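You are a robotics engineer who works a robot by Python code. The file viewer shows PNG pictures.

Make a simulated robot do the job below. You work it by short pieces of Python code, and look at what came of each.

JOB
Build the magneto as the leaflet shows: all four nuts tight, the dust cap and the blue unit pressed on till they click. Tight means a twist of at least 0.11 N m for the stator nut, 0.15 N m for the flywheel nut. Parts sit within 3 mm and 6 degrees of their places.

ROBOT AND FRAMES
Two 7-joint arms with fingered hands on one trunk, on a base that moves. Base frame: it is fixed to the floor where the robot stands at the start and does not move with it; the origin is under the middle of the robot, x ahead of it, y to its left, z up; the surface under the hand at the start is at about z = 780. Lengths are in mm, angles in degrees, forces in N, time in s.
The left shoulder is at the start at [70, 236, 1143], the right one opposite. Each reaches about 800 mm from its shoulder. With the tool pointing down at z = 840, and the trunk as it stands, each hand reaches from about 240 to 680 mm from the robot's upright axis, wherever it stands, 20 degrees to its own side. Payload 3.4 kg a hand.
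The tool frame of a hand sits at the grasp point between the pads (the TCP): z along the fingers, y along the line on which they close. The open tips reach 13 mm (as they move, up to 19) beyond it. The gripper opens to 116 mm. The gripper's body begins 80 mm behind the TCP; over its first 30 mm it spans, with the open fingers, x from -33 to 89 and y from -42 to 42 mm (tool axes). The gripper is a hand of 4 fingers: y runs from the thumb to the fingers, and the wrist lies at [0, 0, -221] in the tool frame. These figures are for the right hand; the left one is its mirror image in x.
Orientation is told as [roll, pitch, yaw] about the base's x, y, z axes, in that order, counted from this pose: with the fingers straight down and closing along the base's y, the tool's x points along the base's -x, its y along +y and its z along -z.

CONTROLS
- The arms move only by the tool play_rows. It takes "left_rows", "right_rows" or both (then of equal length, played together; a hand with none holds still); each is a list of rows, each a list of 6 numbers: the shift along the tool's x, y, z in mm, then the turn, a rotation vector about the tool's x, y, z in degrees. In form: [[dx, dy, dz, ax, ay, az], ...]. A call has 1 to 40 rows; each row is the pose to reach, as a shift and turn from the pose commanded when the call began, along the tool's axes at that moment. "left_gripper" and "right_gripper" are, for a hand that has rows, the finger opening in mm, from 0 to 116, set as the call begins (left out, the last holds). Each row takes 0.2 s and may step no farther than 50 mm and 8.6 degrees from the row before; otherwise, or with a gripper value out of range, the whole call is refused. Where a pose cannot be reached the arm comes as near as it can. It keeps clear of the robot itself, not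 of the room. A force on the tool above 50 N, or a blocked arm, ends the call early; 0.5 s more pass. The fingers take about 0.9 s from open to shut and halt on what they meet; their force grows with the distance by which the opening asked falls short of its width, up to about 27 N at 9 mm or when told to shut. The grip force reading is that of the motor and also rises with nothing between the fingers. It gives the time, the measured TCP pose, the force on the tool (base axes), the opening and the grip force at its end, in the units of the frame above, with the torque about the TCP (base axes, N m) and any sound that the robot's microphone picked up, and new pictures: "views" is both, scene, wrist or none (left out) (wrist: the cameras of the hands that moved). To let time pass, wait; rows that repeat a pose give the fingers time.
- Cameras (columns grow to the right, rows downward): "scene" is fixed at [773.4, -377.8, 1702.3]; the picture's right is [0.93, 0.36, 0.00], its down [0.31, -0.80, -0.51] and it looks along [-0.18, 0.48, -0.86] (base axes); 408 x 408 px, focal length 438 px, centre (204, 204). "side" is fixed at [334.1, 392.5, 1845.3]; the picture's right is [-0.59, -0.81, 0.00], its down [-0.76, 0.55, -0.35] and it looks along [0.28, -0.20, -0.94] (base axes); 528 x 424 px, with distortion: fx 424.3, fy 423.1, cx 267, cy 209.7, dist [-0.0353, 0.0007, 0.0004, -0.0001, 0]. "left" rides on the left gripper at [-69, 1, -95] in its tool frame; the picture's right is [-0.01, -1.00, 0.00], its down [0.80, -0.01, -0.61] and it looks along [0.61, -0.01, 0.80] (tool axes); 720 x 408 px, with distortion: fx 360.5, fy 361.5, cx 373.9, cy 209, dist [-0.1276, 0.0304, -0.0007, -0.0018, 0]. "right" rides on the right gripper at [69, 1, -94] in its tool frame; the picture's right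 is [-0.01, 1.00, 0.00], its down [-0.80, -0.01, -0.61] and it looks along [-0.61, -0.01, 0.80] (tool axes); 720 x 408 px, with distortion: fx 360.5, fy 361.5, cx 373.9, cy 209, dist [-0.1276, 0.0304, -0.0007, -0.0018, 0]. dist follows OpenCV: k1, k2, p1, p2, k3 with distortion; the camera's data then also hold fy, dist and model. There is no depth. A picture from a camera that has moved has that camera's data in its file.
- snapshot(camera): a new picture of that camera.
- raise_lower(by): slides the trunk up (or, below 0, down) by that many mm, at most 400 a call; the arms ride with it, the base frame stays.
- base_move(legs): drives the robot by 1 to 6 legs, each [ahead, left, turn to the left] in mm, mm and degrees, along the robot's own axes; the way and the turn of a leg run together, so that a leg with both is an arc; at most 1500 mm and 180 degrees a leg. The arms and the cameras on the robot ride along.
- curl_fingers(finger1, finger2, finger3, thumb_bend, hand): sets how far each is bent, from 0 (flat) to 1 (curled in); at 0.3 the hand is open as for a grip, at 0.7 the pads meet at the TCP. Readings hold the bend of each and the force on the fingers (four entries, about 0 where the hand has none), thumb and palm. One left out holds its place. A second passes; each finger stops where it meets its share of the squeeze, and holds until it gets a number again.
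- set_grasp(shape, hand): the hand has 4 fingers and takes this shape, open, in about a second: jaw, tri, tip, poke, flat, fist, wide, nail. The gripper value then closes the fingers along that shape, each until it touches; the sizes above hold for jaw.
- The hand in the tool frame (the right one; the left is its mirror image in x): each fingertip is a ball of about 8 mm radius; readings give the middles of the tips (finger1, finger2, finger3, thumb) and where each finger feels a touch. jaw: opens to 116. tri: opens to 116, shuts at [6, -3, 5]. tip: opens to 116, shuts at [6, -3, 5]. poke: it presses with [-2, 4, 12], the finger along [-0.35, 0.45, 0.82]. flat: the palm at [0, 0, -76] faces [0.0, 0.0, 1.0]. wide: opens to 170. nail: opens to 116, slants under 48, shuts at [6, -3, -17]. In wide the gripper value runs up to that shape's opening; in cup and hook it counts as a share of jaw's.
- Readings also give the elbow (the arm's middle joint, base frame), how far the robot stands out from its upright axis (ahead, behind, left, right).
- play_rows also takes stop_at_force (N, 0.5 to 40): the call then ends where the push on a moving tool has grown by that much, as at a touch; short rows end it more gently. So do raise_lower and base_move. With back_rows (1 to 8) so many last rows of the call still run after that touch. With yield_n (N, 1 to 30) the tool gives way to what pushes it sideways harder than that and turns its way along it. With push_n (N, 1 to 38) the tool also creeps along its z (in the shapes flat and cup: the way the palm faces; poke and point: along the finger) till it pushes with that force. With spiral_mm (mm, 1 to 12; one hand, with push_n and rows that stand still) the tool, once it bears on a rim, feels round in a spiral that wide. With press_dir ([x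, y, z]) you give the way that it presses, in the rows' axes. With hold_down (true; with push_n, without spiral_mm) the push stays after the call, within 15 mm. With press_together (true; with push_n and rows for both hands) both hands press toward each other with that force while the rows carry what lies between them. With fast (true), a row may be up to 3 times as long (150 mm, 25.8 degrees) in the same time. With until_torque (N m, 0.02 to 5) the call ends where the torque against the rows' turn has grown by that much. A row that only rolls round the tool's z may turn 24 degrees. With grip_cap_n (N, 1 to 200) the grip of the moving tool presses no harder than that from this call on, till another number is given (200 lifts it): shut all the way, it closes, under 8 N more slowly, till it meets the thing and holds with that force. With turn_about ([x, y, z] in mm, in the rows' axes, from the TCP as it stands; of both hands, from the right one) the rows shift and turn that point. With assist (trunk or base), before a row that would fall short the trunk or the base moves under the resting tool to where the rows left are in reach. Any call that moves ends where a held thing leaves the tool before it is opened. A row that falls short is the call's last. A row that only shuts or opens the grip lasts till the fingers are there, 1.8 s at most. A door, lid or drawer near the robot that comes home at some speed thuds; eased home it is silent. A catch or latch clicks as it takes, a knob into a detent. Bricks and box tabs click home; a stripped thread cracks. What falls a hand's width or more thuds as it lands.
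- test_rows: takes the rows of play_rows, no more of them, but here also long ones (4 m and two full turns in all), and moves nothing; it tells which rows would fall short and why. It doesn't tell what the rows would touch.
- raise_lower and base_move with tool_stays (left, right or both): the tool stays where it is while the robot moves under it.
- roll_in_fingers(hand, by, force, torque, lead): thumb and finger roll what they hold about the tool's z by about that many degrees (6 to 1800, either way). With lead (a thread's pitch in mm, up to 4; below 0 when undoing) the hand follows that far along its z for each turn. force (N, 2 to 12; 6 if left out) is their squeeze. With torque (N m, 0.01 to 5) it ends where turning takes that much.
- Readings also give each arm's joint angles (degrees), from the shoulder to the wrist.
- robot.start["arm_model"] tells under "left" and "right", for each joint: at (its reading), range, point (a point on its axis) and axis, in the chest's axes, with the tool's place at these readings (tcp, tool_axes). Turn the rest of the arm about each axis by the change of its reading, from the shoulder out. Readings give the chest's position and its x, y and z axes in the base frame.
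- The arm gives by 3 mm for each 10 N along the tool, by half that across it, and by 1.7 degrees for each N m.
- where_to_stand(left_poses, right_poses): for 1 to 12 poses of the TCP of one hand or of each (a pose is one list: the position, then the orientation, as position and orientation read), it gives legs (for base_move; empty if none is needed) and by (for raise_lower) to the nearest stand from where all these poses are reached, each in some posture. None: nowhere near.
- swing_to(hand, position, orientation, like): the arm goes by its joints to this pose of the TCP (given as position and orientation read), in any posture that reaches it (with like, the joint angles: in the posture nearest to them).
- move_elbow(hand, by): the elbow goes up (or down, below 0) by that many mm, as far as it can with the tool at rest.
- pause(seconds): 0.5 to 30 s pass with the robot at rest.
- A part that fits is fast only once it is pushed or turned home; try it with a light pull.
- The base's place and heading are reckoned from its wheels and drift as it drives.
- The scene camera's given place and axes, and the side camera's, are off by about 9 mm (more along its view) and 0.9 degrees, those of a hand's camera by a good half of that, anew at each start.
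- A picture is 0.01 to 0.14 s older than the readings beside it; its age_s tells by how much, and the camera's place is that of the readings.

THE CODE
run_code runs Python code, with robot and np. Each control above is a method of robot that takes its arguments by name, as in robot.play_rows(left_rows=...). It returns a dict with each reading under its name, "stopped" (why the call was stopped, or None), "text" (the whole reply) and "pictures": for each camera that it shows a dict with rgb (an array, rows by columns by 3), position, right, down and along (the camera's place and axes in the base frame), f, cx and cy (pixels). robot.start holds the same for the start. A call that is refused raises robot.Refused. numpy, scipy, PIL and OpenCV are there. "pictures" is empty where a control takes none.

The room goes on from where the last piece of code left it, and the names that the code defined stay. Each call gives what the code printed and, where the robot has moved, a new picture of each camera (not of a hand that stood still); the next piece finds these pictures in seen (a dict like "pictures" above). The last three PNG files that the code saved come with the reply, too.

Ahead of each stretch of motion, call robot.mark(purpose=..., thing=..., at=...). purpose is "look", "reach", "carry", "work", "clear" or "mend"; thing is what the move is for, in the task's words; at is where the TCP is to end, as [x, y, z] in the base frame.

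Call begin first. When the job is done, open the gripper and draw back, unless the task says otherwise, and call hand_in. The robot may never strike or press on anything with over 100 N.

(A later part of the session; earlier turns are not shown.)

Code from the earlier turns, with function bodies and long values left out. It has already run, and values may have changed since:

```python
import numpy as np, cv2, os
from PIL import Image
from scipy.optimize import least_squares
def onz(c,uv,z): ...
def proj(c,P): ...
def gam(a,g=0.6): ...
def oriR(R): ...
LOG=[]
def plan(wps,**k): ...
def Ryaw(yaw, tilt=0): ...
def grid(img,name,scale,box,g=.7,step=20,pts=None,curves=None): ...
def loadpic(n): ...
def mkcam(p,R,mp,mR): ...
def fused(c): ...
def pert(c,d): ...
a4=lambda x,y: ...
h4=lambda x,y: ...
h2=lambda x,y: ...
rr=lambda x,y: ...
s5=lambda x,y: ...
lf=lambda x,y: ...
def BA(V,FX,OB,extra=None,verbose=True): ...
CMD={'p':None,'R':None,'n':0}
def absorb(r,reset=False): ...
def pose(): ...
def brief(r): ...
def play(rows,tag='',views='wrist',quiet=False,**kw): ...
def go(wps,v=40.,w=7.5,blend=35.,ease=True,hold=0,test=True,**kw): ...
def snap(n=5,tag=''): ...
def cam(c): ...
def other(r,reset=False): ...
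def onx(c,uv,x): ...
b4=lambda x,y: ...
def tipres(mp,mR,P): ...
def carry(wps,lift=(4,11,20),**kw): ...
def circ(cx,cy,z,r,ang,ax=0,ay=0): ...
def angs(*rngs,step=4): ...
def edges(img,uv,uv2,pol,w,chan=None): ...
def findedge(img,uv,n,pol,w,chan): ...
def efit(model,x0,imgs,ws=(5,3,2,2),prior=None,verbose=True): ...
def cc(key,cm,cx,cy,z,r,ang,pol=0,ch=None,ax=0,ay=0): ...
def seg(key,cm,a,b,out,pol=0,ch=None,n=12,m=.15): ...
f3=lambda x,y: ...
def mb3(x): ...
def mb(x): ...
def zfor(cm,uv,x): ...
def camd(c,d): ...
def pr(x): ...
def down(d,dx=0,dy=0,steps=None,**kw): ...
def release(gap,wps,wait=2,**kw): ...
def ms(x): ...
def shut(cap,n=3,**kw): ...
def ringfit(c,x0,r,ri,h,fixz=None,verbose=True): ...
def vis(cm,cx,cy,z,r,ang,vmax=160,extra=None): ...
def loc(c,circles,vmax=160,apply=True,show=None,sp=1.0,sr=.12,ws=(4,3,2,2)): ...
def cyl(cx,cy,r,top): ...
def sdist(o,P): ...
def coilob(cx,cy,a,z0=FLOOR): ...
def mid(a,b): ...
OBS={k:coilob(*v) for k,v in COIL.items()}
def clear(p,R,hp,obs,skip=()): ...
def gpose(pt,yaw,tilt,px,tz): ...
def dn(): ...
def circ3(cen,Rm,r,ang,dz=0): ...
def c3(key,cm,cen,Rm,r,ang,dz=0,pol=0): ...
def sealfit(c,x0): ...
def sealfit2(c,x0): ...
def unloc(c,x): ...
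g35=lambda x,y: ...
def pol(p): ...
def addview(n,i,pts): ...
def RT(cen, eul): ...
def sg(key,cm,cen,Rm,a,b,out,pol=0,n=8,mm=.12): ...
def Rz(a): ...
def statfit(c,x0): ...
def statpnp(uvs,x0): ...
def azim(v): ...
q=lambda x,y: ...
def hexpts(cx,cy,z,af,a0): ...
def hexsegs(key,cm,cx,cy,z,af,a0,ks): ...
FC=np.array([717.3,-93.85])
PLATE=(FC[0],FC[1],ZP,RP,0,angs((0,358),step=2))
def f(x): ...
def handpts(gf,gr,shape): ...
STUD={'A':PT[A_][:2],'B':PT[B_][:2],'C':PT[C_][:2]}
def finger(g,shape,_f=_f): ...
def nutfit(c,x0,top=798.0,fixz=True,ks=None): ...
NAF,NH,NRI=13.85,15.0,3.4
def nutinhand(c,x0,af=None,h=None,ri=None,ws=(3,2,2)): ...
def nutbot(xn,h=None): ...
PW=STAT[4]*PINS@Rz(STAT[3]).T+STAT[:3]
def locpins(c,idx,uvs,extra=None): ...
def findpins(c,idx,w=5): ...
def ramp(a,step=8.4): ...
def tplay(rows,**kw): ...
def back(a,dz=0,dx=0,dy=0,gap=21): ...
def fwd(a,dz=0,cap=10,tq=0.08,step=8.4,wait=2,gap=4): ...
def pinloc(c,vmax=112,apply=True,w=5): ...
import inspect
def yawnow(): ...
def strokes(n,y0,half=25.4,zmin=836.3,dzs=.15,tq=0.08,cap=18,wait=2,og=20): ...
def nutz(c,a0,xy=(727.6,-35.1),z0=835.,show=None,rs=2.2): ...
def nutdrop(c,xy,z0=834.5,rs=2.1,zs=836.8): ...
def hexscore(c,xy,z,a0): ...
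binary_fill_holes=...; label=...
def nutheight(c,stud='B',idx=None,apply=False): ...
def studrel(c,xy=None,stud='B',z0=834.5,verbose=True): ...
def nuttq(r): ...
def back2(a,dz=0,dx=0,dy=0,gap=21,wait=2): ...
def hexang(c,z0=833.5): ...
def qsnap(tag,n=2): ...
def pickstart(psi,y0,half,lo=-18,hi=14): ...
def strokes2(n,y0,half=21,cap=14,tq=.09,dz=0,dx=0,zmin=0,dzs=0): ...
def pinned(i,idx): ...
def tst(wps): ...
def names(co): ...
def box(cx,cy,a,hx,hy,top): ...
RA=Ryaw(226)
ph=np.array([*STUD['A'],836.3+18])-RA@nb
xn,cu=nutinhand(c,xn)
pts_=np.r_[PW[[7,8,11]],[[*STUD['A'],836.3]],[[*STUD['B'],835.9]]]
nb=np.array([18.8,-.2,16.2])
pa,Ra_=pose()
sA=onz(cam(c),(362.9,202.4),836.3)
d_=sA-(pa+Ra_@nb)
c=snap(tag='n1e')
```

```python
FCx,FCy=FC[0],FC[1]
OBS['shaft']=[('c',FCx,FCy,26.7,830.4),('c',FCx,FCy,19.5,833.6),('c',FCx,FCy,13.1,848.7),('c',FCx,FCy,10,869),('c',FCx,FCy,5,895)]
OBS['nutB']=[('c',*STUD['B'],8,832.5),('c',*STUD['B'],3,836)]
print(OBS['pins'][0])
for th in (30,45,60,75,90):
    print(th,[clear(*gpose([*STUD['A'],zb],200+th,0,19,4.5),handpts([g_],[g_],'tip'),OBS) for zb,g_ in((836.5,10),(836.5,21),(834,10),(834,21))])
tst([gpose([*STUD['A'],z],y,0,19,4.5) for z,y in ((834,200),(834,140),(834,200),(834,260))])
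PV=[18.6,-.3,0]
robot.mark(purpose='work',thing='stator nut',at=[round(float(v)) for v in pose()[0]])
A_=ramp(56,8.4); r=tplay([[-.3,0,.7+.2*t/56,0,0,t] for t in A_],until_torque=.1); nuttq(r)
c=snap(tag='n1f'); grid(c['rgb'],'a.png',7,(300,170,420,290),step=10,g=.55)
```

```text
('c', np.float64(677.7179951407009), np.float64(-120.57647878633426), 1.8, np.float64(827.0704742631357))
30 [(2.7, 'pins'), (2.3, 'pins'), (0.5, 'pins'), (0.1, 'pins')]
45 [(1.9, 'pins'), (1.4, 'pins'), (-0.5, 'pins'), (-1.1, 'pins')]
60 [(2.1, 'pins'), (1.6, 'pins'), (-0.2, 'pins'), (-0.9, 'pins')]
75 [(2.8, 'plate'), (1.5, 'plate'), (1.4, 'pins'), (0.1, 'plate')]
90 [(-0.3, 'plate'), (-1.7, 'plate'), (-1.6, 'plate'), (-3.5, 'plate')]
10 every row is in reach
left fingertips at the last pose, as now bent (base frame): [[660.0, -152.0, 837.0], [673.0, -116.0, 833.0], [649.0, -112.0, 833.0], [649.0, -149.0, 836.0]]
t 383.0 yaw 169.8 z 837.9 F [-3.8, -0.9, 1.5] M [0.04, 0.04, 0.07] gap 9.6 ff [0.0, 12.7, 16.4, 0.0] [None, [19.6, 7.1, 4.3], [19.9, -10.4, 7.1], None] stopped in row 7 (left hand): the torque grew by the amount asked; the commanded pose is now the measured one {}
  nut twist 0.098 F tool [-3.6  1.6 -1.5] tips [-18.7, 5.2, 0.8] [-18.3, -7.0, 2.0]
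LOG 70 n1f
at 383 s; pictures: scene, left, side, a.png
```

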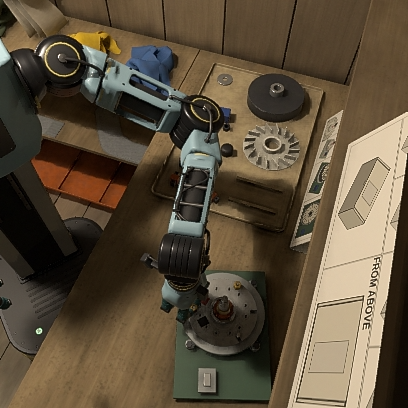

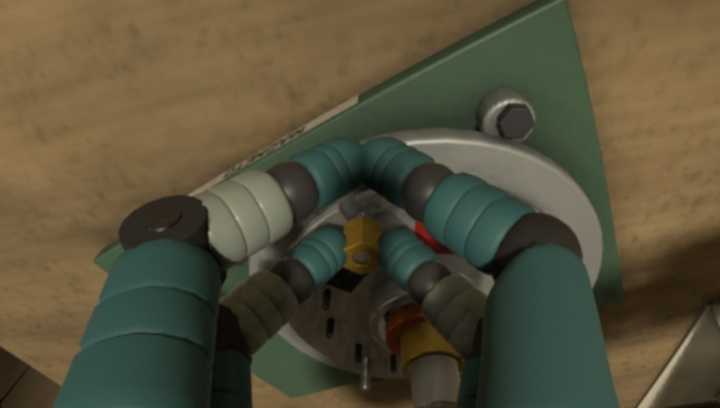

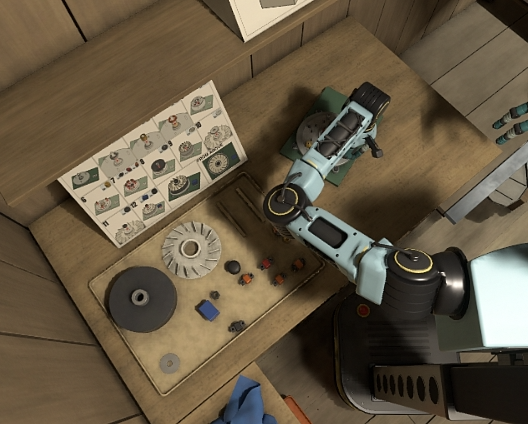

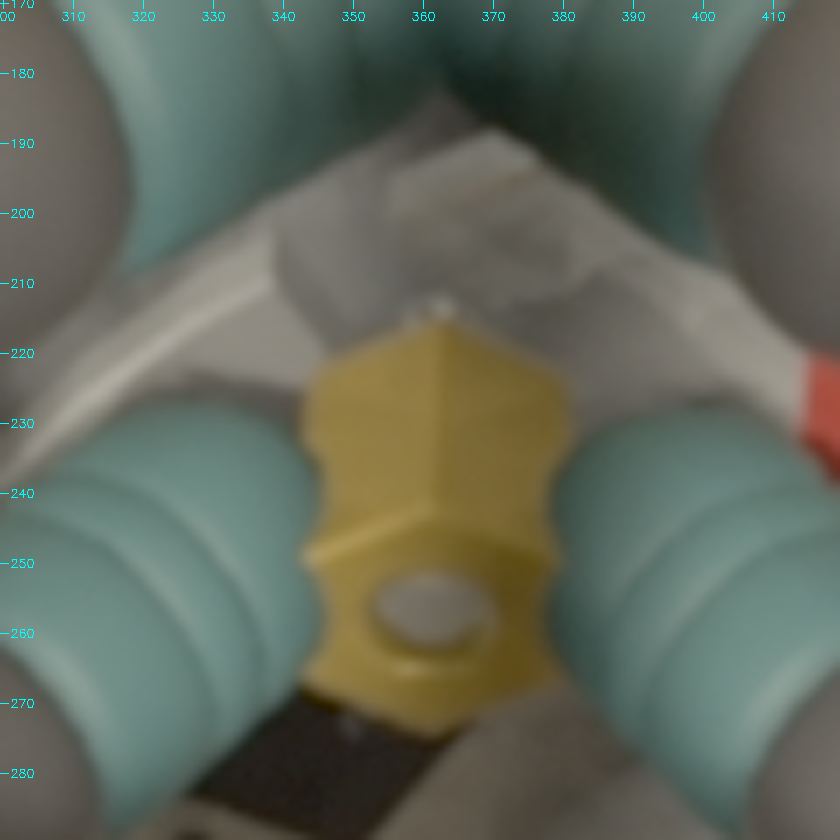

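```python
def hexang(c,z0=833.5,rear=None):
    rear=PV[0]>0 if rear is None else rear
    im=c['rgb'].astype(np.float32); cm=cam(c); m=(im[...,0]-im[...,2])/(im[...,0]+im[...,2]+1); m=m*np.clip((im[...,1]/(im[...,0]+1)-.55)*10,0,1)
    X0,Y0,X1,Y1,hw,dv=(335,198,390,284,10,16) if rear else (305,85,415,215,13,23)
    sub=m[Y0:Y1,X0:X1]>.3; L,n=label(sub); s=L==np.argmax(np.bincount(L.ravel())[1:])+1; f=binary_fill_holes(s)
    rows_=np.nonzero(f.any(1))[0]; vt,vb=rows_.min(),rows_.max(); uc=np.nonzero(f)[1].mean()
    cols=np.arange(int(uc)-hw,int(uc)+hw+1)
    def edge(col,up):
        v=np.nonzero(f[:,col])[0]; i=v.min() if up else v.max(); j=i-1 if up else i+1; a,b=m[Y0+i,X0+col],m[Y0+j,X0+col]
        return Y0+i+(j-i)*np.clip((a-.3)/(a-b+1e-6),0,1)
    top=np.array([edge(k,True) for k in cols]); bot=np.array([edge(k,False) for k in cols]); U=cols+X0
    p0=onz(cm,(uc+X0,vb+Y0-dv),z0)
    def outl(x):
        T=proj(cm,np.array(hexpts(x[0],x[1],z0,NAF,x[2]))); B=proj(cm,np.array(hexpts(x[0],x[1],z0-x[3],NAF,x[2])))
        def env(P,fn):
            o=[]
            for k in range(6):
                a,b=P[k],P[(k+1)%6]; t=(U-a[0])/(b[0]-a[0]+1e-9); o.append(np.where((t>=0)&(t<=1),a[1]+t*(b[1]-a[1]),np.nan))
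            return np.nan_to_num(fn(np.array(o),0),nan=0)
        return np.r_[env(B,np.nanmin)-top,env(T,np.nanmax)-bot,(x[3]-NH)*.5,(proj(cm,[x[0],x[1],z0])[0][0]-uc-X0)*.5]
    best=min((least_squares(outl,[p0[0],p0[1],a,NH],loss='soft_l1',f_scale=.5) for a in (0,15,30,45)),key=lambda r:r.cost)
    x=best.x; p,R=c['pe'],c['Re']; nt=R.T@(np.array([x[0],x[1],z0])-p)
    return (x[2]-90)%60,nt,best.cost
print(hexang(LOG[-1],837),yawnow(),pose()[0])
def backL(a,dz=0,dx=0,dy=0,gap=20,hop=1.5):
    n=int(np.ceil(abs(a)/24))+1; fr=np.cumsum(np.r_[.5,np.ones(n-2),.5]); fr/=fr[-1]
    return tplay([[0,0,min(dz,0),0,0,0]]*1+[[dx*t,dy*t,(min(dz,0)-hop if t<1 else dz),0,0,-a*t] for t in fr],left_gripper=gap,fast=True)
def fwdL(a,dz=0,cap=10,tq=.12,step=12,wait=3,gap=0):
    n=int(np.ceil(a/step))+1; fr=np.cumsum(np.r_[.5,np.ones(n-2),.5]); fr/=fr[-1]
    return tplay([[0,0,0,0,0,0]]*wait+[[0,0,dz*t,0,0,a*t] for t in fr],left_gripper=gap,grip_cap_n=cap,until_torque=tq,fast=True)
CMD['p'][2]=837.9
r=backL(90,dz=-3.4,dx=-.4)
print(pose()[0],yawnow()); c=qsnap('n1g'); print(hexang(c,837))
```

```text
(np.float64(45.24301019138305), array([21.2 ,  0.19,  0.9 ]), np.float64(22.40529065538315)) 169.79978173930593 [ 642.1  -111.7   837.86]
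t 384.8 yaw -100.0 z 839.9 F [-0.4, -0.1, 0.8] M [0.0, -0.04, -0.05] gap 20.3 ff [0.1, 0.0, 0.0, 0.0]   {}
[ 657.05 -133.    841.27] 259.8003257169174
(np.float64(50.94280782426547), array([17.88,  0.35,  4.34]), np.float64(2.5800590486320556))
at 385 s; pictures: scene, left, side
```

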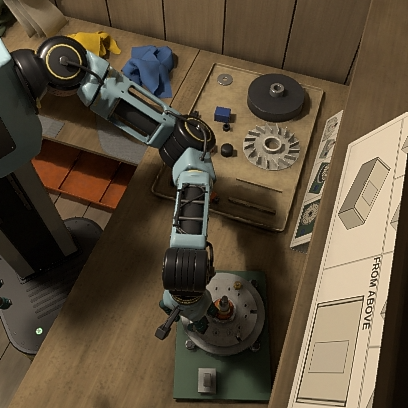

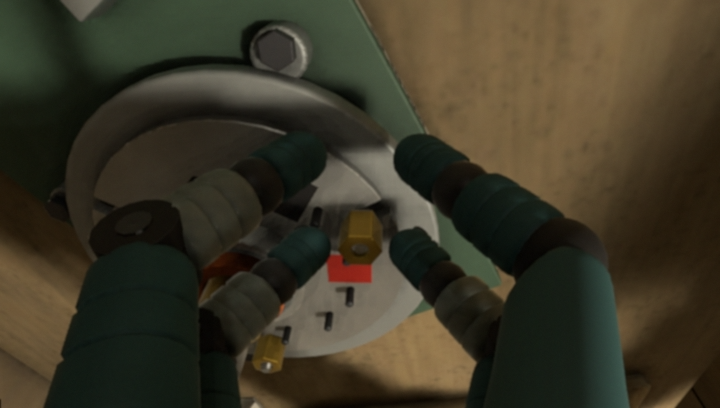

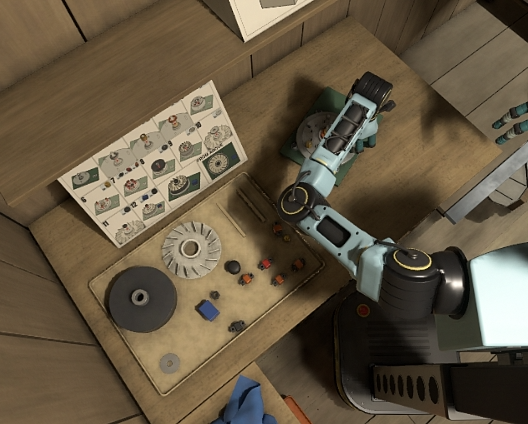

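```python
PV=[18.6,0,0]
an=[10,20,27,29,30,36]+list(np.arange(48,115,12))+[116,120]
r=tplay([[-.6*min(1,t/27),0,0,0,0,t] for t in an],left_gripper=0,grip_cap_n=10,until_torque=.12,fast=True); nuttq(r)
c=qsnap('n1h'); print(hexang(c,837),yawnow()); grid(c['rgb'],'a.png',7,(300,170,420,290),step=10,g=.55)
```

```text
t 388.0 yaw 140.2 z 841.1 F [0.1, 2.1, -0.4] M [0.02, 0.02, 0.07] gap 2.6 ff [0.1, 7.5, 8.3, 0.0] [None, [17.3, 7.0, 4.4], [19.6, -6.4, 4.5], None]  {}
  nut twist 0.039 F tool [-1.3 -1.7  0.4] tips [-19.0, 4.9, 3.6] [-18.6, -4.5, 4.5]
(np.float64(39.14007959583988), array([20.69,  0.98,  4.34]), np.float64(11.358013052974178)) 139.80006411468176
at 388 s; pictures: scene, left, side, a.png
```

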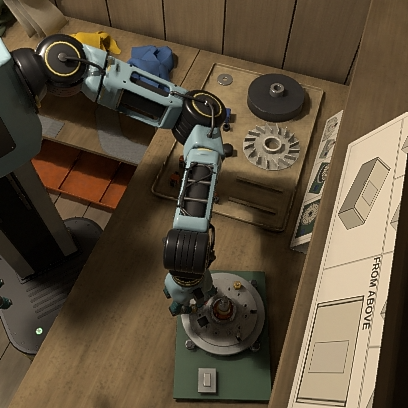

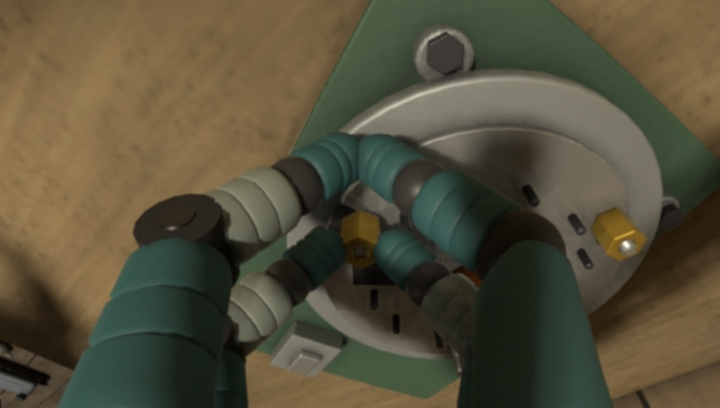

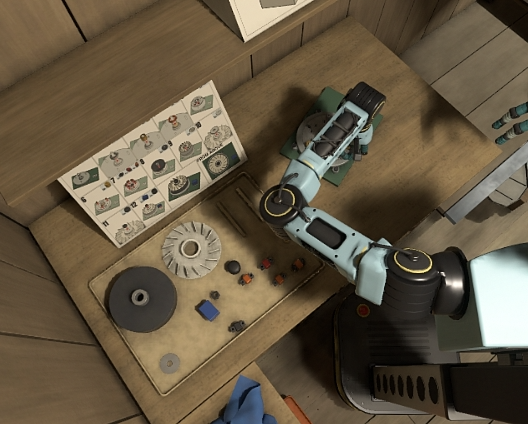

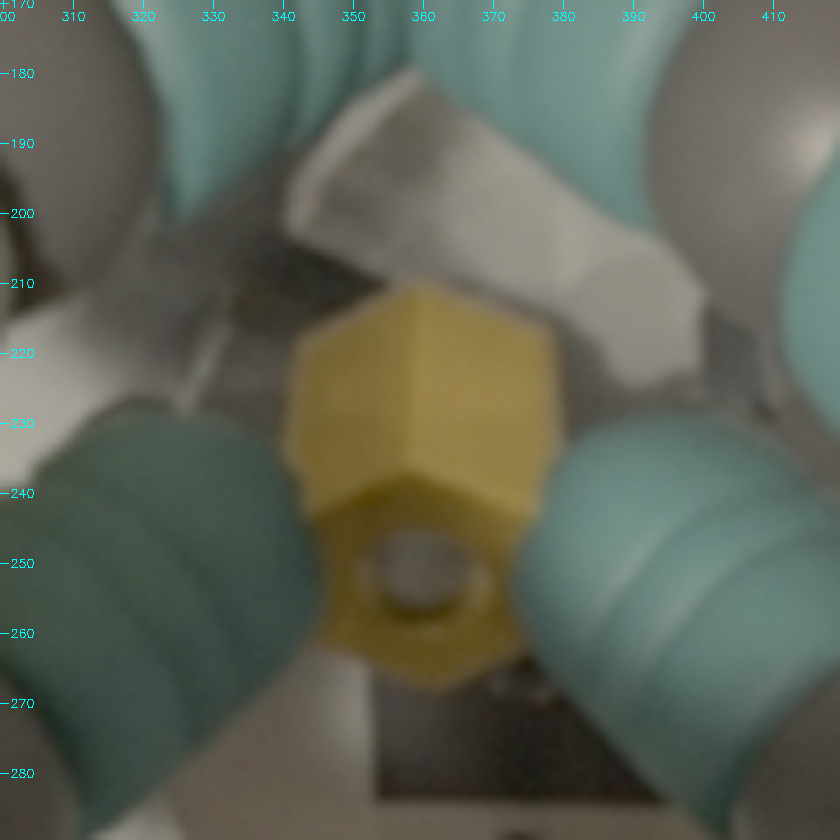

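```python
src=inspect.getsource(hexang).replace('>.3;','>.38;').replace('(a-.3)','(a-.38)'); exec(src,globals())
print(hexang(LOG[-1],837),hexang(LOG[70],837))
def longs(n,y0,half=60,**k):
    for i in range(n):
        backL((y0+half-yawnow())%360)
        r=fwdL(2*half,**k); t=nuttq(r); c=qsnap('L'); psi,nt,co=hexang(c,836); print('  LOG',c['i'],'delta',round((yawnow()-psi+30)%60-30),nt,round(co,1))
        if r['stopped']: return True
longs(3,200)
def zoom2(ids,bx,sc=7,g=.6):
    Image.fromarray(np.hstack([cv2.resize(gam(np.clip(LOG[i]['rgb'],0,255),g)[bx[1]:bx[3],bx[0]:bx[2]],None,fx=sc,fy=sc,interpolation=cv2.INTER_CUBIC) for i in ids])).save('a.png')
ZR=(325,198,395,285); zoom2([-4,-1],ZR)
```

```text
(np.float64(27.715523328703156), array([20.15,  0.36,  4.34]), np.float64(5.119607071930926)) (np.float64(45.599485832958266), array([20.24,  0.1 ,  0.9 ]), np.float64(4.792751777189302))
t 390.7 yaw -99.8 z 842.6 F [0.5, -0.5, 1.3] M [0.02, 0.0, -0.01] gap 19.7 ff [0.0, 0.9, 0.0, 0.0] [None, [14.6, 18.9, 13.7], None, None]  {}
t 396.4 yaw 140.2 z 840.8 F [0.0, 3.7, 1.9] M [-0.01, -0.03, 0.07] gap 4.2 ff [0.0, 7.7, 12.1, 0.0] [None, [17.9, 7.4, 4.0], [19.3, -6.9, 6.2], None]  {}
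  nut twist 0.017 F tool [-2.4 -2.8 -1.9] tips [-18.6, 5.5, 3.0] [-17.9, -4.9, 3.1]
  LOG 73 delta -9 [19.83  1.26  5.34] 3.6
t 399.2 yaw -99.7 z 840.7 F [-0.1, 0.4, 0.5] M [-0.01, 0.02, 0.02] gap 21.5 ff [0.0, 0.0, 0.0, 0.0]   {}
t 404.0 yaw 140.0 z 840.4 F [-0.8, 2.8, -0.1] M [-0.01, 0.02, 0.04] gap 3.1 ff [0.0, 7.4, 9.3, 0.0] [None, [17.8, 8.3, 3.9], [19.3, -7.8, 3.5], None]  {}
  nut twist 0.01 F tool [-2.4 -1.6  0.1] tips [-18.9, 4.6, 3.6] [-17.8, -5.4, 3.9]
  LOG 74 delta -10 [19.98  0.56  5.34] 4.2
t 406.8 yaw -99.6 z 840.7 F [-0.2, -0.7, 0.5] M [-0.01, -0.01, -0.02] gap 20.5 ff [0.1, 0.6, 0.0, 0.1] [None, [16.2, 18.7, 13.2], None, None]  {}
t 409.4 yaw -103.0 z 841.3 F [-1.3, 1.3, -0.9] M [0.0, -0.11, -0.04] gap 3.1 ff [0.0, 10.2, 10.6, 0.0] [None, [16.0, 20.5, 14.3], [18.5, -5.4, 4.5], None] stopped in row 5 (left hand): the torque grew by the amount asked; the commanded pose is now the measured one {}
  nut twist -0.069 F tool [ 1.  -1.6  0.9] tips [-19.2, 5.9, 3.0] [-17.9, -4.8, 4.0]
  LOG 75 delta 6 [17.9   1.58  5.34] 5.8
at 409 s; pictures: scene, left, side, a.png
```

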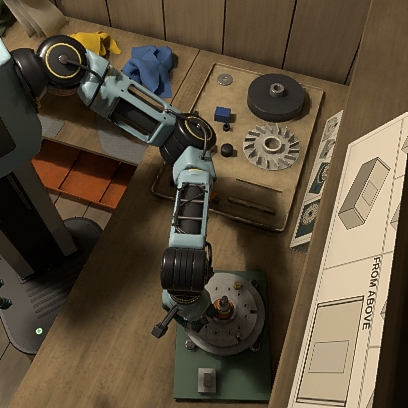

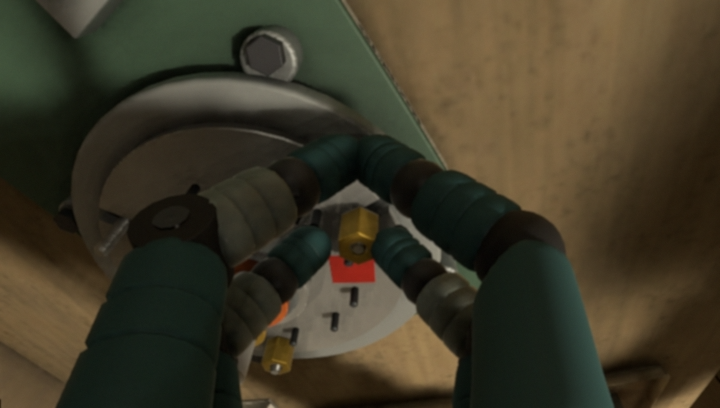

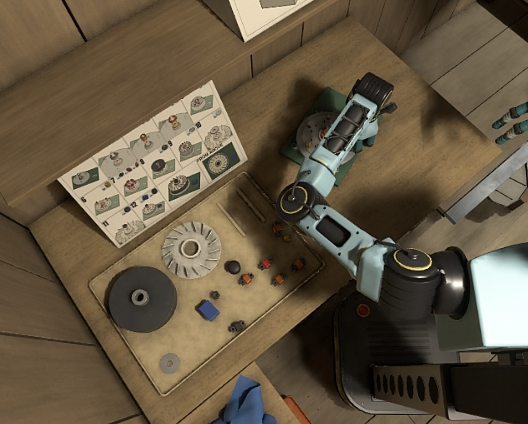

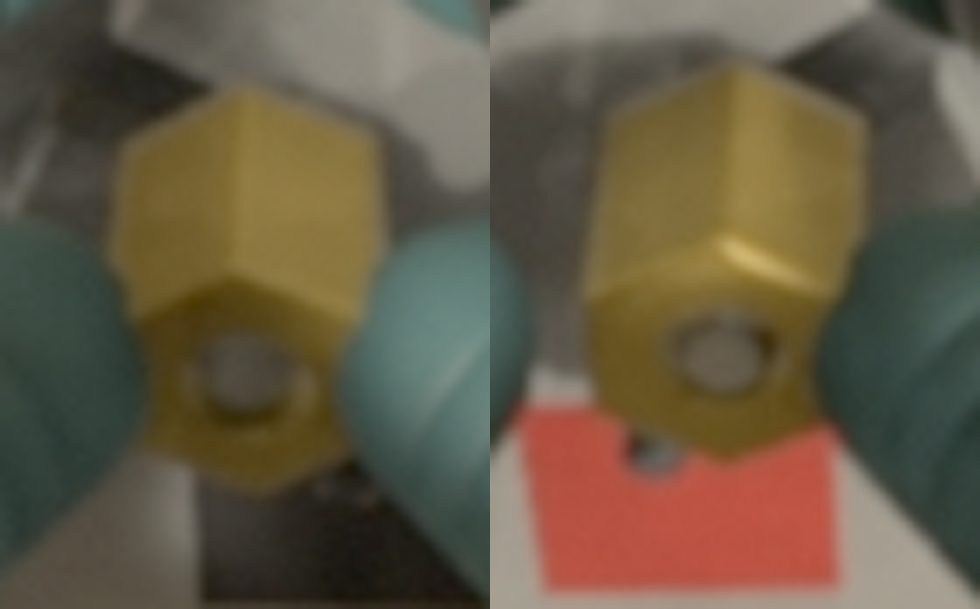

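```python
def back60(a,dz=0,dx=0,dy=0,gap=20,hop=2.5):
    fr=[.03,.25,.65,.92,1]; zz=[-hop,-hop,-hop,(-hop+dz)/2,dz]
    return tplay([[dx*t,dy*t,z,0,0,-a*t] for t,z in zip(fr,zz)],left_gripper=gap,fast=True)
def fwd60(a,dz=0,cap=10,tq=.12,slow=4,gap=0):
    an=list(np.linspace(0,1.2,slow+1)[1:]); an+=list(1.2+np.array(ramp(a-1.2,8.5)))
    return tplay([[0,0,dz*t/a,0,0,t] for t in an],left_gripper=gap,grip_cap_n=cap,until_torque=tq)
def run60(n,y0,s=26,a=60,zt=None,z0=835,dzs=0,**k):
    for i in range(n):
        b=(y0+s-yawnow()+180)%360-180
        back60(b,dz=(CMD['p'][2]-zt) if zt else 0); zt=None
        r=fwd60(a,dz=dzs,**k); t=nuttq(r); c=qsnap('S'); psi,nt,co=hexang(c,z0); print('  LOG',c['i'],'delta',round((yawnow()-psi+30)%60-30),nt,round(co,1))
        if r['stopped']: return True
CMD['p'][2]=841.0
run60(4,200,zt=839.8)
zoom2([74,-1],ZR)
```

```text
t 410.8 yaw -134.5 z 840.8 F [-0.6, 0.5, 0.6] M [0.01, 0.0, -0.02] gap 20.6 ff [0.0, 0.1, 0.0, 0.0]   {}
t 413.9 yaw 165.6 z 838.6 F [-1.3, 2.4, 1.6] M [0.05, 0.01, 0.13] gap 1.8 ff [0.0, 8.1, 14.1, 0.0] [None, [19.6, 7.3, 3.4], [20.3, -9.2, 6.9], None] stopped in row 11 (left hand): the torque grew by the amount asked; the commanded pose is now the measured one {}
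  nut twist 0.093 F tool [-1.9 -2.  -1.6] tips [-19.0, 5.8, 3.5] [-18.2, -5.1, 3.9]
  LOG 76 delta 8 [23.58  1.02  4.88] 3.6
at 414 s; pictures: scene, left, side, a.png
```

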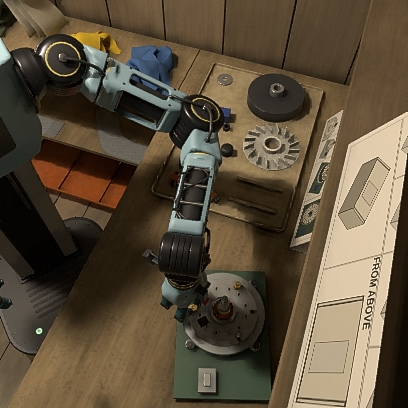

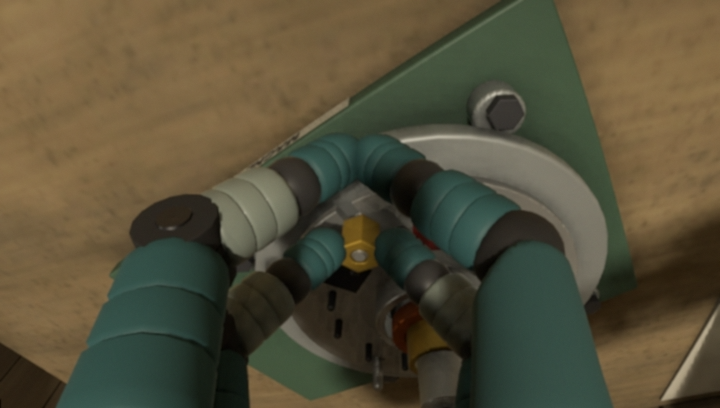

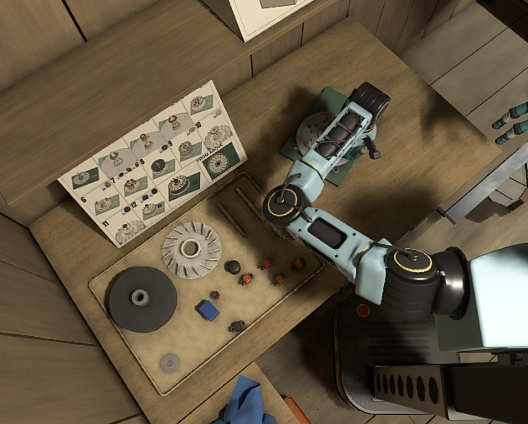

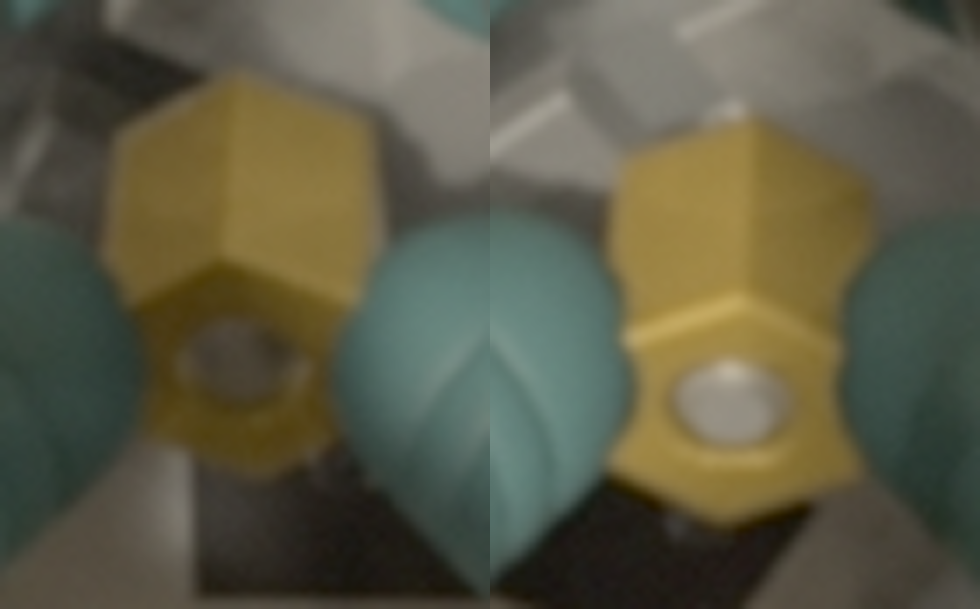

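```python
CMD['p'][2]=839.0
run60(6,200.3,s=29,a=57.5,zt=840.3,tq=.13)
zoom2([76,-1],ZR)
```

```text
t 415.4 yaw -130.5 z 840.5 F [0.7, 0.3, 0.6] M [0.02, -0.01, -0.01] gap 20.6 ff [0.1, 0.1, 0.1, 0.1]   {}
t 418.1 yaw 172.2 z 840.2 F [0.5, 3.9, -1.0] M [0.05, 0.04, 0.07] gap 4.7 ff [0.0, 7.2, 10.4, 0.0] [None, [18.3, 8.0, 4.1], [18.8, -5.8, 4.9], None]  {}
  nut twist -0.003 F tool [-0.  -3.9  1. ] tips [-19.2, 6.3, 3.1] [-17.9, -5.4, 2.9]
  LOG 77 delta 1 [21.8   1.94  5.34] 5.2
t 419.6 yaw -130.2 z 841.5 F [-0.7, -0.4, 0.5] M [0.0, -0.02, -0.01] gap 20.2 ff [0.1, 0.1, 0.0, 0.1]   {}
t 422.2 yaw 171.9 z 839.9 F [1.3, 2.9, -0.8] M [0.01, -0.02, 0.08] gap 2.0 ff [0.0, 8.2, 11.2, 0.0] [None, [18.4, 9.5, 4.0], [19.2, -6.1, 4.9], None]  {}
  nut twist 0.023 F tool [ 0.9 -3.1  0.8] tips [-19.1, 6.3, 3.9] [-18.1, -5.3, 4.3]
  LOG 78 delta -6 [21.58  1.72  5.34] 5.2
t 423.7 yaw -130.4 z 841.1 F [0.4, -0.3, 0.3] M [-0.01, 0.0, -0.04] gap 20.2 ff [0.1, 0.0, 0.0, 0.0]   {}
t 426.3 yaw 172.0 z 840.1 F [0.5, 3.3, -1.0] M [0.02, 0.01, 0.08] gap 4.8 ff [0.0, 7.7, 10.6, 0.0] [None, [17.6, 9.4, 4.1], [20.4, -5.6, 4.4], None]  {}
  nut twist 0.018 F tool [ 0.  -3.3  1. ] tips [-18.5, 5.1, 3.6] [-18.2, -5.8, 2.5]
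  LOG 79 delta -10 [21.54  1.53  5.34] 4.0
t 427.7 yaw -130.5 z 841.6 F [0.0, 0.5, 0.5] M [0.01, -0.03, 0.01] gap 20.4 ff [0.1, 0.1, 0.1, 0.1]   {}
t 430.3 yaw 171.8 z 840.5 F [-1.1, 2.5, -0.3] M [0.02, 0.02, 0.06] gap 1.1 ff [0.0, 7.1, 10.0, 0.1] [None, [20.1, 7.5, 4.0], [18.7, -6.6, 4.8], None]  {}
  nut twist 0.017 F tool [-1.4 -2.3  0.3] tips [-19.1, 6.9, 4.4] [-17.5, -3.8, 3.7]
  LOG 80 delta 18 [22.12  1.46  5.34] 4.5
t 431.8 yaw -130.3 z 840.5 F [0.1, 0.3, -0.6] M [-0.03, 0.02, 0.01] gap 18.8 ff [0.0, 0.0, 0.1, 0.0]   {}
t 434.4 yaw 171.9 z 841.3 F [0.9, 2.9, 0.8] M [0.03, 0.01, 0.07] gap 3.5 ff [0.0, 8.4, 11.2, 0.0] [None, [18.9, 8.2, 4.2], [18.1, -6.7, 4.7], None]  {}
  nut twist 0.014 F tool [ 0.5 -3.  -0.8] tips [-19.2, 5.2, 3.6] [-18.8, -6.4, 2.8]
  LOG 81 delta 7 [20.88  1.17  5.34] 3.5
t 436.0 yaw -130.3 z 840.7 F [0.4, -0.7, -0.3] M [0.0, 0.03, -0.01] gap 20.8 ff [0.1, 0.0, 0.0, 0.0]   {}
t 438.6 yaw 172.0 z 840.1 F [2.4, 3.3, -0.2] M [0.04, -0.01, 0.06] gap 4.3 ff [0.0, 7.7, 11.0, 0.1] [None, [18.1, 8.8, 4.2], [18.3, -4.7, 4.5], None]  {}
  nut twist -0.007 F tool [ 1.9 -3.6  0.2] tips [-19.3, 6.4, 3.3] [-17.6, -6.5, 3.4]
  LOG 82 delta -3 [20.81  1.96  5.33] 3.1
at 439 s; pictures: scene, left, side, a.png
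```

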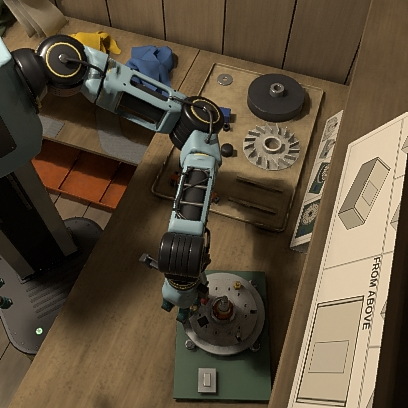

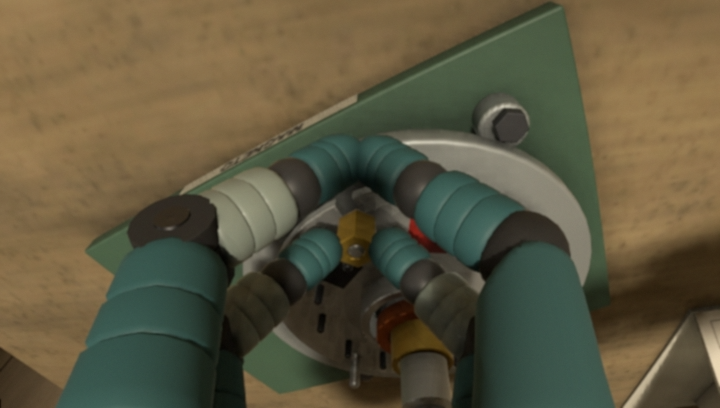

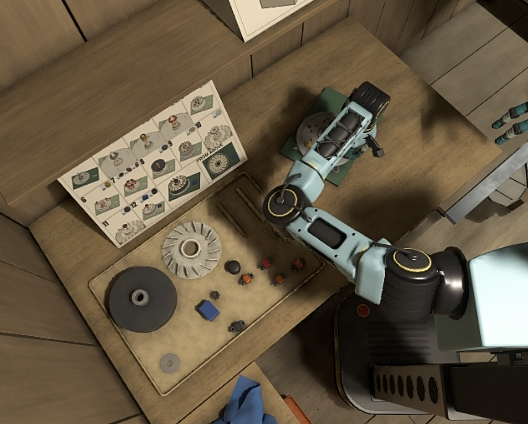

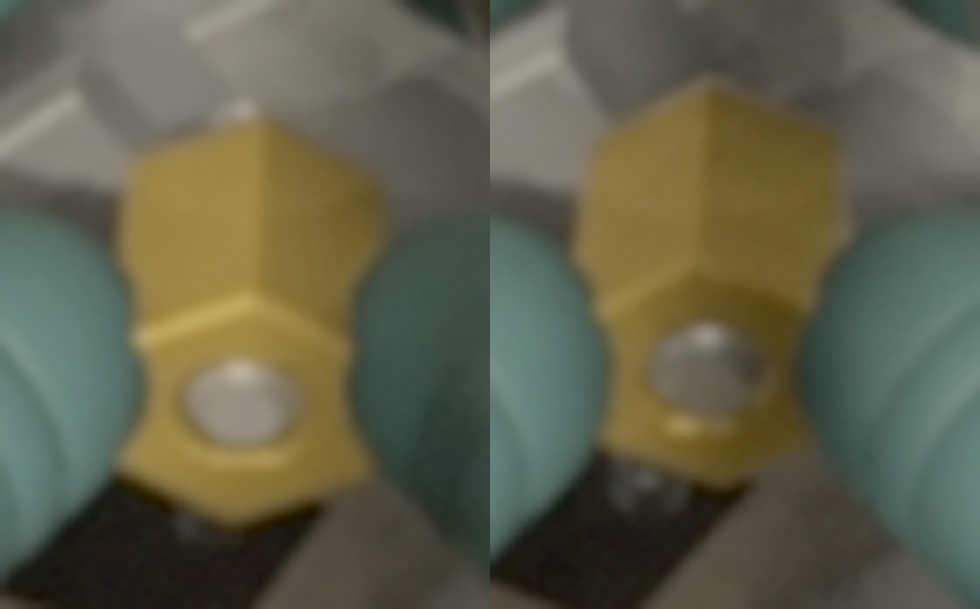

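```python
def run60(n,y0,s=29,a=57.5,zt=None,z0=835,dzs=0,dx=0,dy=0,og=19,**k):
    for i in range(n):
        b=(y0+s-yawnow()+180)%360-180; ps0=hexang(LOG[-1],z0)[0]
        back60(b,dz=(CMD['p'][2]-zt) if zt else 0,dx=dx,dy=dy,gap=og); zt=None; dx=dy=0
        r=fwd60(a,dz=dzs,**k); t=nuttq(r); c=qsnap('S'); psi,nt,co=hexang(c,z0); print('  LOG',c['i'],'delta',round((yawnow()-psi+30)%60-30),'turned',round((ps0-psi-15)%60+15),nt,round(co,1))
        if r['stopped']: return True
run60(5,200.3,dy=.9,gap=8,cap=12,tq=.13,dzs=.05)
zoom2([82,-1],ZR)
```

```text
t 440.1 yaw -130.4 z 840.8 F [-0.9, 0.1, -0.1] M [0.01, -0.01, 0.0] gap 18.5 ff [0.0, 0.0, 0.1, 0.0]   {}
t 442.8 yaw 171.7 z 840.4 F [-0.1, 0.6, -1.1] M [0.01, -0.02, 0.04] gap 8.5 ff [0.0, 3.7, 3.8, 0.0] [None, [18.2, 6.8, 4.7], [18.9, -7.8, 4.4], None]  {}
  nut twist 0.029 F tool [-0.2 -0.6  1.1] tips [-18.7, 11.9, 3.3] [-18.1, -11.6, 5.1]
  LOG 83 delta -7 turned 55 [20.84 -0.56  5.29] 3.9
t 444.3 yaw -130.4 z 840.6 F [0.3, -0.1, 0.3] M [-0.03, 0.0, 0.01] gap 19.6 ff [0.0, 0.0, 0.1, 0.1]   {}
t 447.0 yaw 171.8 z 840.1 F [-0.7, 2.9, -0.8] M [0.02, 0.02, 0.05] gap 12.1 ff [0.0, 8.7, 11.4, 0.0] [None, [18.2, 7.0, 3.8], [18.4, -7.2, 4.5], None]  {}
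  nut twist -0.002 F tool [-1.1 -2.8  0.8] tips [-19.5, 4.2, 0.1] [-19.0, -7.1, 1.5]
  LOG 84 delta -5 turned 62 [21.36  0.27  5.24] 4.2
t 448.5 yaw -130.5 z 839.0 F [0.2, 0.5, 0.3] M [0.01, -0.01, 0.0] gap 18.2 ff [0.0, 0.1, 0.1, 0.0]   {}
t 451.2 yaw 172.1 z 839.3 F [-0.2, -1.4, -0.3] M [-0.01, 0.02, -0.01] gap 8.2 ff [0.1, 4.4, 4.1, 0.0] [None, [17.6, 7.0, 5.0], [20.0, -7.9, 5.1], None]  {}
  nut twist 0.016 F tool [-0.   1.4  0.3] tips [-19.5, 12.3, 5.1] [-18.0, -11.7, 5.4]
  LOG 85 delta -4 turned 61 [20.87  0.08  5.19] 6.1
t 452.8 yaw -130.4 z 840.2 F [0.9, 0.6, 0.3] M [-0.01, 0.01, 0.02] gap 18.1 ff [0.0, 0.0, 0.0, 0.0]   {}
t 455.4 yaw 172.1 z 839.5 F [-0.2, 0.1, 1.0] M [0.03, -0.01, 0.01] gap 8.9 ff [0.0, 4.8, 4.5, 0.1] [None, [19.3, 6.5, 4.9], [20.3, -7.8, 5.2], None]  {}
  nut twist 0.009 F tool [-0.2 -0.1 -1. ] tips [-19.6, 11.7, 5.3] [-17.5, -11.8, 3.6]
  LOG 86 delta -11 turned 53 [21.51 -0.59  5.14] 5.6
t 456.9 yaw -130.3 z 839.5 F [0.2, 0.0, 1.2] M [-0.04, -0.01, -0.02] gap 19.6 ff [0.1, 0.0, 0.1, 0.1]   {}
t 459.6 yaw 171.8 z 841.4 F [-1.2, 3.2, 0.4] M [0.01, 0.0, 0.06] gap 12.1 ff [0.0, 7.7, 10.3, 0.1] [None, [19.5, 8.2, 6.0], [19.4, -6.9, 4.9], None]  {}
  nut twist 0.004 F tool [-1.6 -3.  -0.4] tips [-18.7, 4.0, 0.4] [-18.1, -7.9, 2.5]
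  LOG 87 delta -6 turned 66 [20.67  0.64  5.09] 24.5
at 460 s; pictures: scene, left, side, a.png
```

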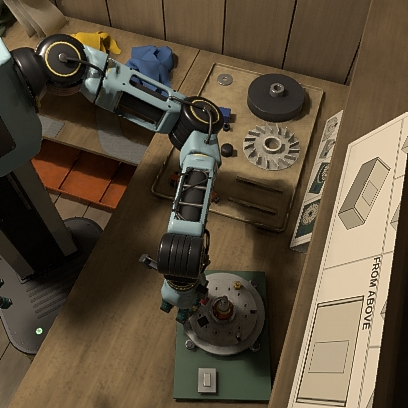

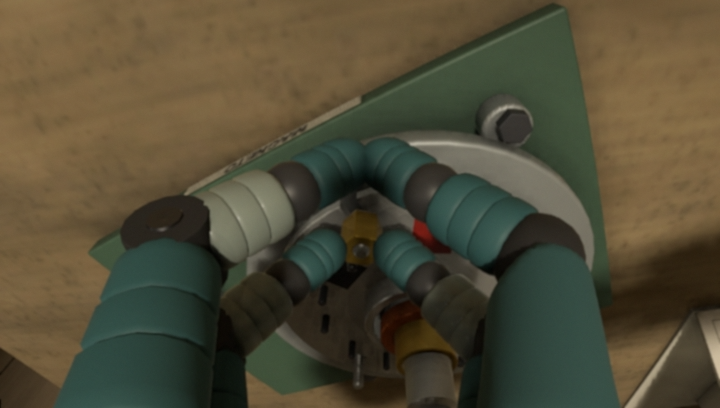

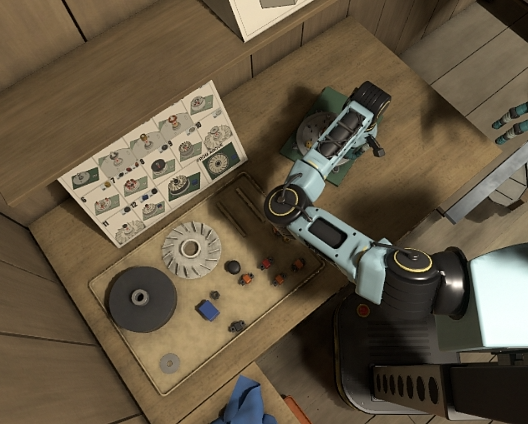

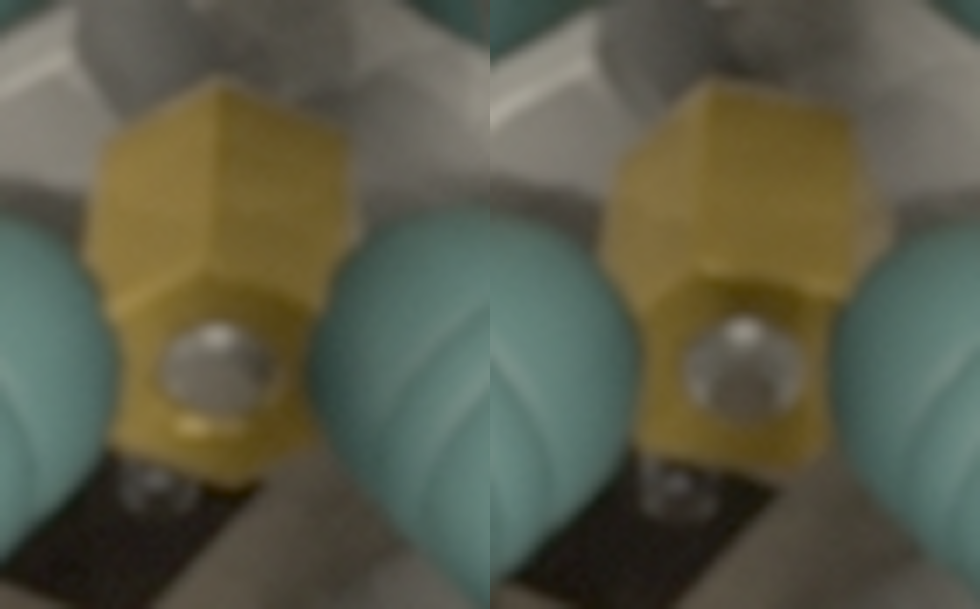

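```python
run60(8,200.3,gap=8.5,cap=12,tq=.13,dzs=.06,z0=834)
zoom2([87,-1],ZR)
```

```text
t 461.2 yaw -130.3 z 840.4 F [0.3, 0.3, 0.9] M [0.0, 0.0, 0.0] gap 18.4 ff [0.1, 0.1, 0.1, 0.0]   {}
t 464.0 yaw 172.1 z 841.4 F [0.4, 0.0, 0.4] M [0.01, 0.02, 0.06] gap 11.3 ff [0.1, 6.1, 6.7, 0.1] [None, [18.3, 7.6, 5.7], [19.6, -7.9, 5.9], None]  {}
  nut twist 0.059 F tool [ 0.4 -0.1 -0.4] tips [-18.2, 5.0, 0.7] [-18.4, -8.4, 2.2]
  LOG 88 delta -22 turned 44 [21.05 -0.57  6.03] 6.2
t 465.5 yaw -130.4 z 840.7 F [0.3, -0.4, -0.6] M [0.0, 0.04, -0.01] gap 18.6 ff [0.0, 0.0, 0.1, 0.0]   {}
t 468.2 yaw 172.0 z 839.5 F [-2.3, 1.1, 0.4] M [0.01, 0.05, 0.01] gap 8.1 ff [0.0, 4.5, 4.6, 0.0] [None, [18.9, 7.0, 6.2], [20.9, -7.7, 4.6], None]  {}
  nut twist -0.004 F tool [-2.4 -0.8 -0.4] tips [-18.8, 11.2, 3.8] [-17.6, -12.4, 4.6]
  LOG 89 delta -25 turned 57 [21.11 -0.6   5.97] 5.9
t 469.9 yaw -130.4 z 839.4 F [-0.4, 0.0, 0.5] M [0.0, 0.0, 0.0] gap 18.5 ff [0.0, 0.0, 0.1, 0.0]   {}
t 472.7 yaw 171.9 z 839.3 F [-0.7, 1.0, -1.8] M [0.02, 0.04, 0.04] gap 8.8 ff [0.0, 3.5, 4.1, 0.1] [None, [19.1, 5.9, 5.2], [19.4, -8.2, 4.9], None]  {}
  nut twist 0.023 F tool [-0.8 -0.9  1.8] tips [-19.4, 11.7, 4.4] [-17.9, -12.6, 4.9]
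  LOG 90 delta 1 turned 25 [21.27 -0.41  5.91] 4.8
t 474.2 yaw -130.6 z 839.1 F [1.0, -0.3, 0.3] M [-0.02, 0.01, 0.01] gap 18.4 ff [0.0, 0.1, 0.1, 0.0]   {}
t 477.0 yaw 172.0 z 839.9 F [1.9, 0.7, -1.0] M [0.02, 0.03, 0.04] gap 7.8 ff [0.0, 3.1, 3.3, 0.1] [None, [18.1, 7.0, 5.1], [18.5, -8.3, 5.3], None]  {}
  nut twist 0.022 F tool [ 1.8 -1.   1. ] tips [-18.9, 11.9, 5.8] [-18.4, -12.5, 5.1]
  LOG 91 delta -3 turned 56 [20.89 -0.07  5.85] 6.3
t 478.6 yaw -130.3 z 839.7 F [0.9, -0.8, 0.2] M [-0.01, -0.01, 0.0] gap 18.9 ff [0.0, 0.1, 0.1, 0.0]   {}
t 481.4 yaw 172.0 z 838.7 F [-0.2, 1.5, -0.7] M [0.02, 0.03, 0.06] gap 12.0 ff [0.0, 8.0, 9.3, 0.0] [None, [18.0, 7.4, 4.7], [19.6, -7.6, 4.3], None]  {}
  nut twist 0.033 F tool [-0.4 -1.5  0.7] tips [-18.8, 3.3, 0.4] [-17.5, -8.4, 2.4]
  LOG 92 delta -1 turned 62 [21.17  0.08  5.79] 4.7
t 482.9 yaw -130.3 z 838.5 F [0.0, -0.2, -0.5] M [0.0, 0.06, 0.01] gap 19.1 ff [0.1, 0.1, 0.0, 0.1]   {}
t 485.5 yaw 172.0 z 838.4 F [-0.6, 2.5, 0.2] M [0.03, 0.01, 0.08] gap 12.5 ff [0.1, 7.4, 10.6, 0.0] [None, [17.6, 7.9, 5.7], [18.6, -7.0, 5.2], None]  {}
  nut twist 0.036 F tool [-0.9 -2.4 -0.2] tips [-19.6, 4.4, -0.4] [-18.1, -7.7, 2.8]
  LOG 93 delta -1 turned 60 [20.58  0.25  5.73] 5.4
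t 486.9 yaw -130.3 z 838.5 F [0.2, 0.7, 0.5] M [0.0, 0.01, 0.01] gap 18.3 ff [0.1, 0.2, 0.1, 0.0]   {}
t 489.6 yaw 172.0 z 839.3 F [-0.4, 2.2, 0.3] M [-0.02, 0.02, 0.05] gap 11.7 ff [0.0, 5.6, 8.1, 0.0] [None, [18.2, 6.3, 5.2], [19.3, -7.4, 4.8], None]  {}
  nut twist 0.011 F tool [-0.7 -2.1 -0.3] tips [-19.6, 5.2, 1.5] [-17.8, -7.2, 2.3]
  LOG 94 delta -8 turned 53 [20.9  -0.27  5.67] 4.5
t 491.1 yaw -130.2 z 839.4 F [-0.3, 0.1, 0.1] M [0.03, -0.01, 0.0] gap 18.5 ff [0.1, 0.1, 0.0, 0.1]   {}
t 493.8 yaw 172.1 z 840.0 F [-0.4, -0.2, 0.6] M [-0.05, -0.04, 0.01] gap 8.4 ff [0.1, 4.2, 3.4, 0.0] [None, [17.9, 7.1, 6.3], [20.1, -6.9, 4.9], None]  {}
  nut twist 0.015 F tool [-0.4  0.3 -0.6] tips [-19.8, 13.2, 4.8] [-17.5, -11.3, 5.3]
  LOG 95 delta -12 turned 56 [20.36 -0.46  5.61] 4.5
at 494 s; pictures: scene, left, side, a.png
```

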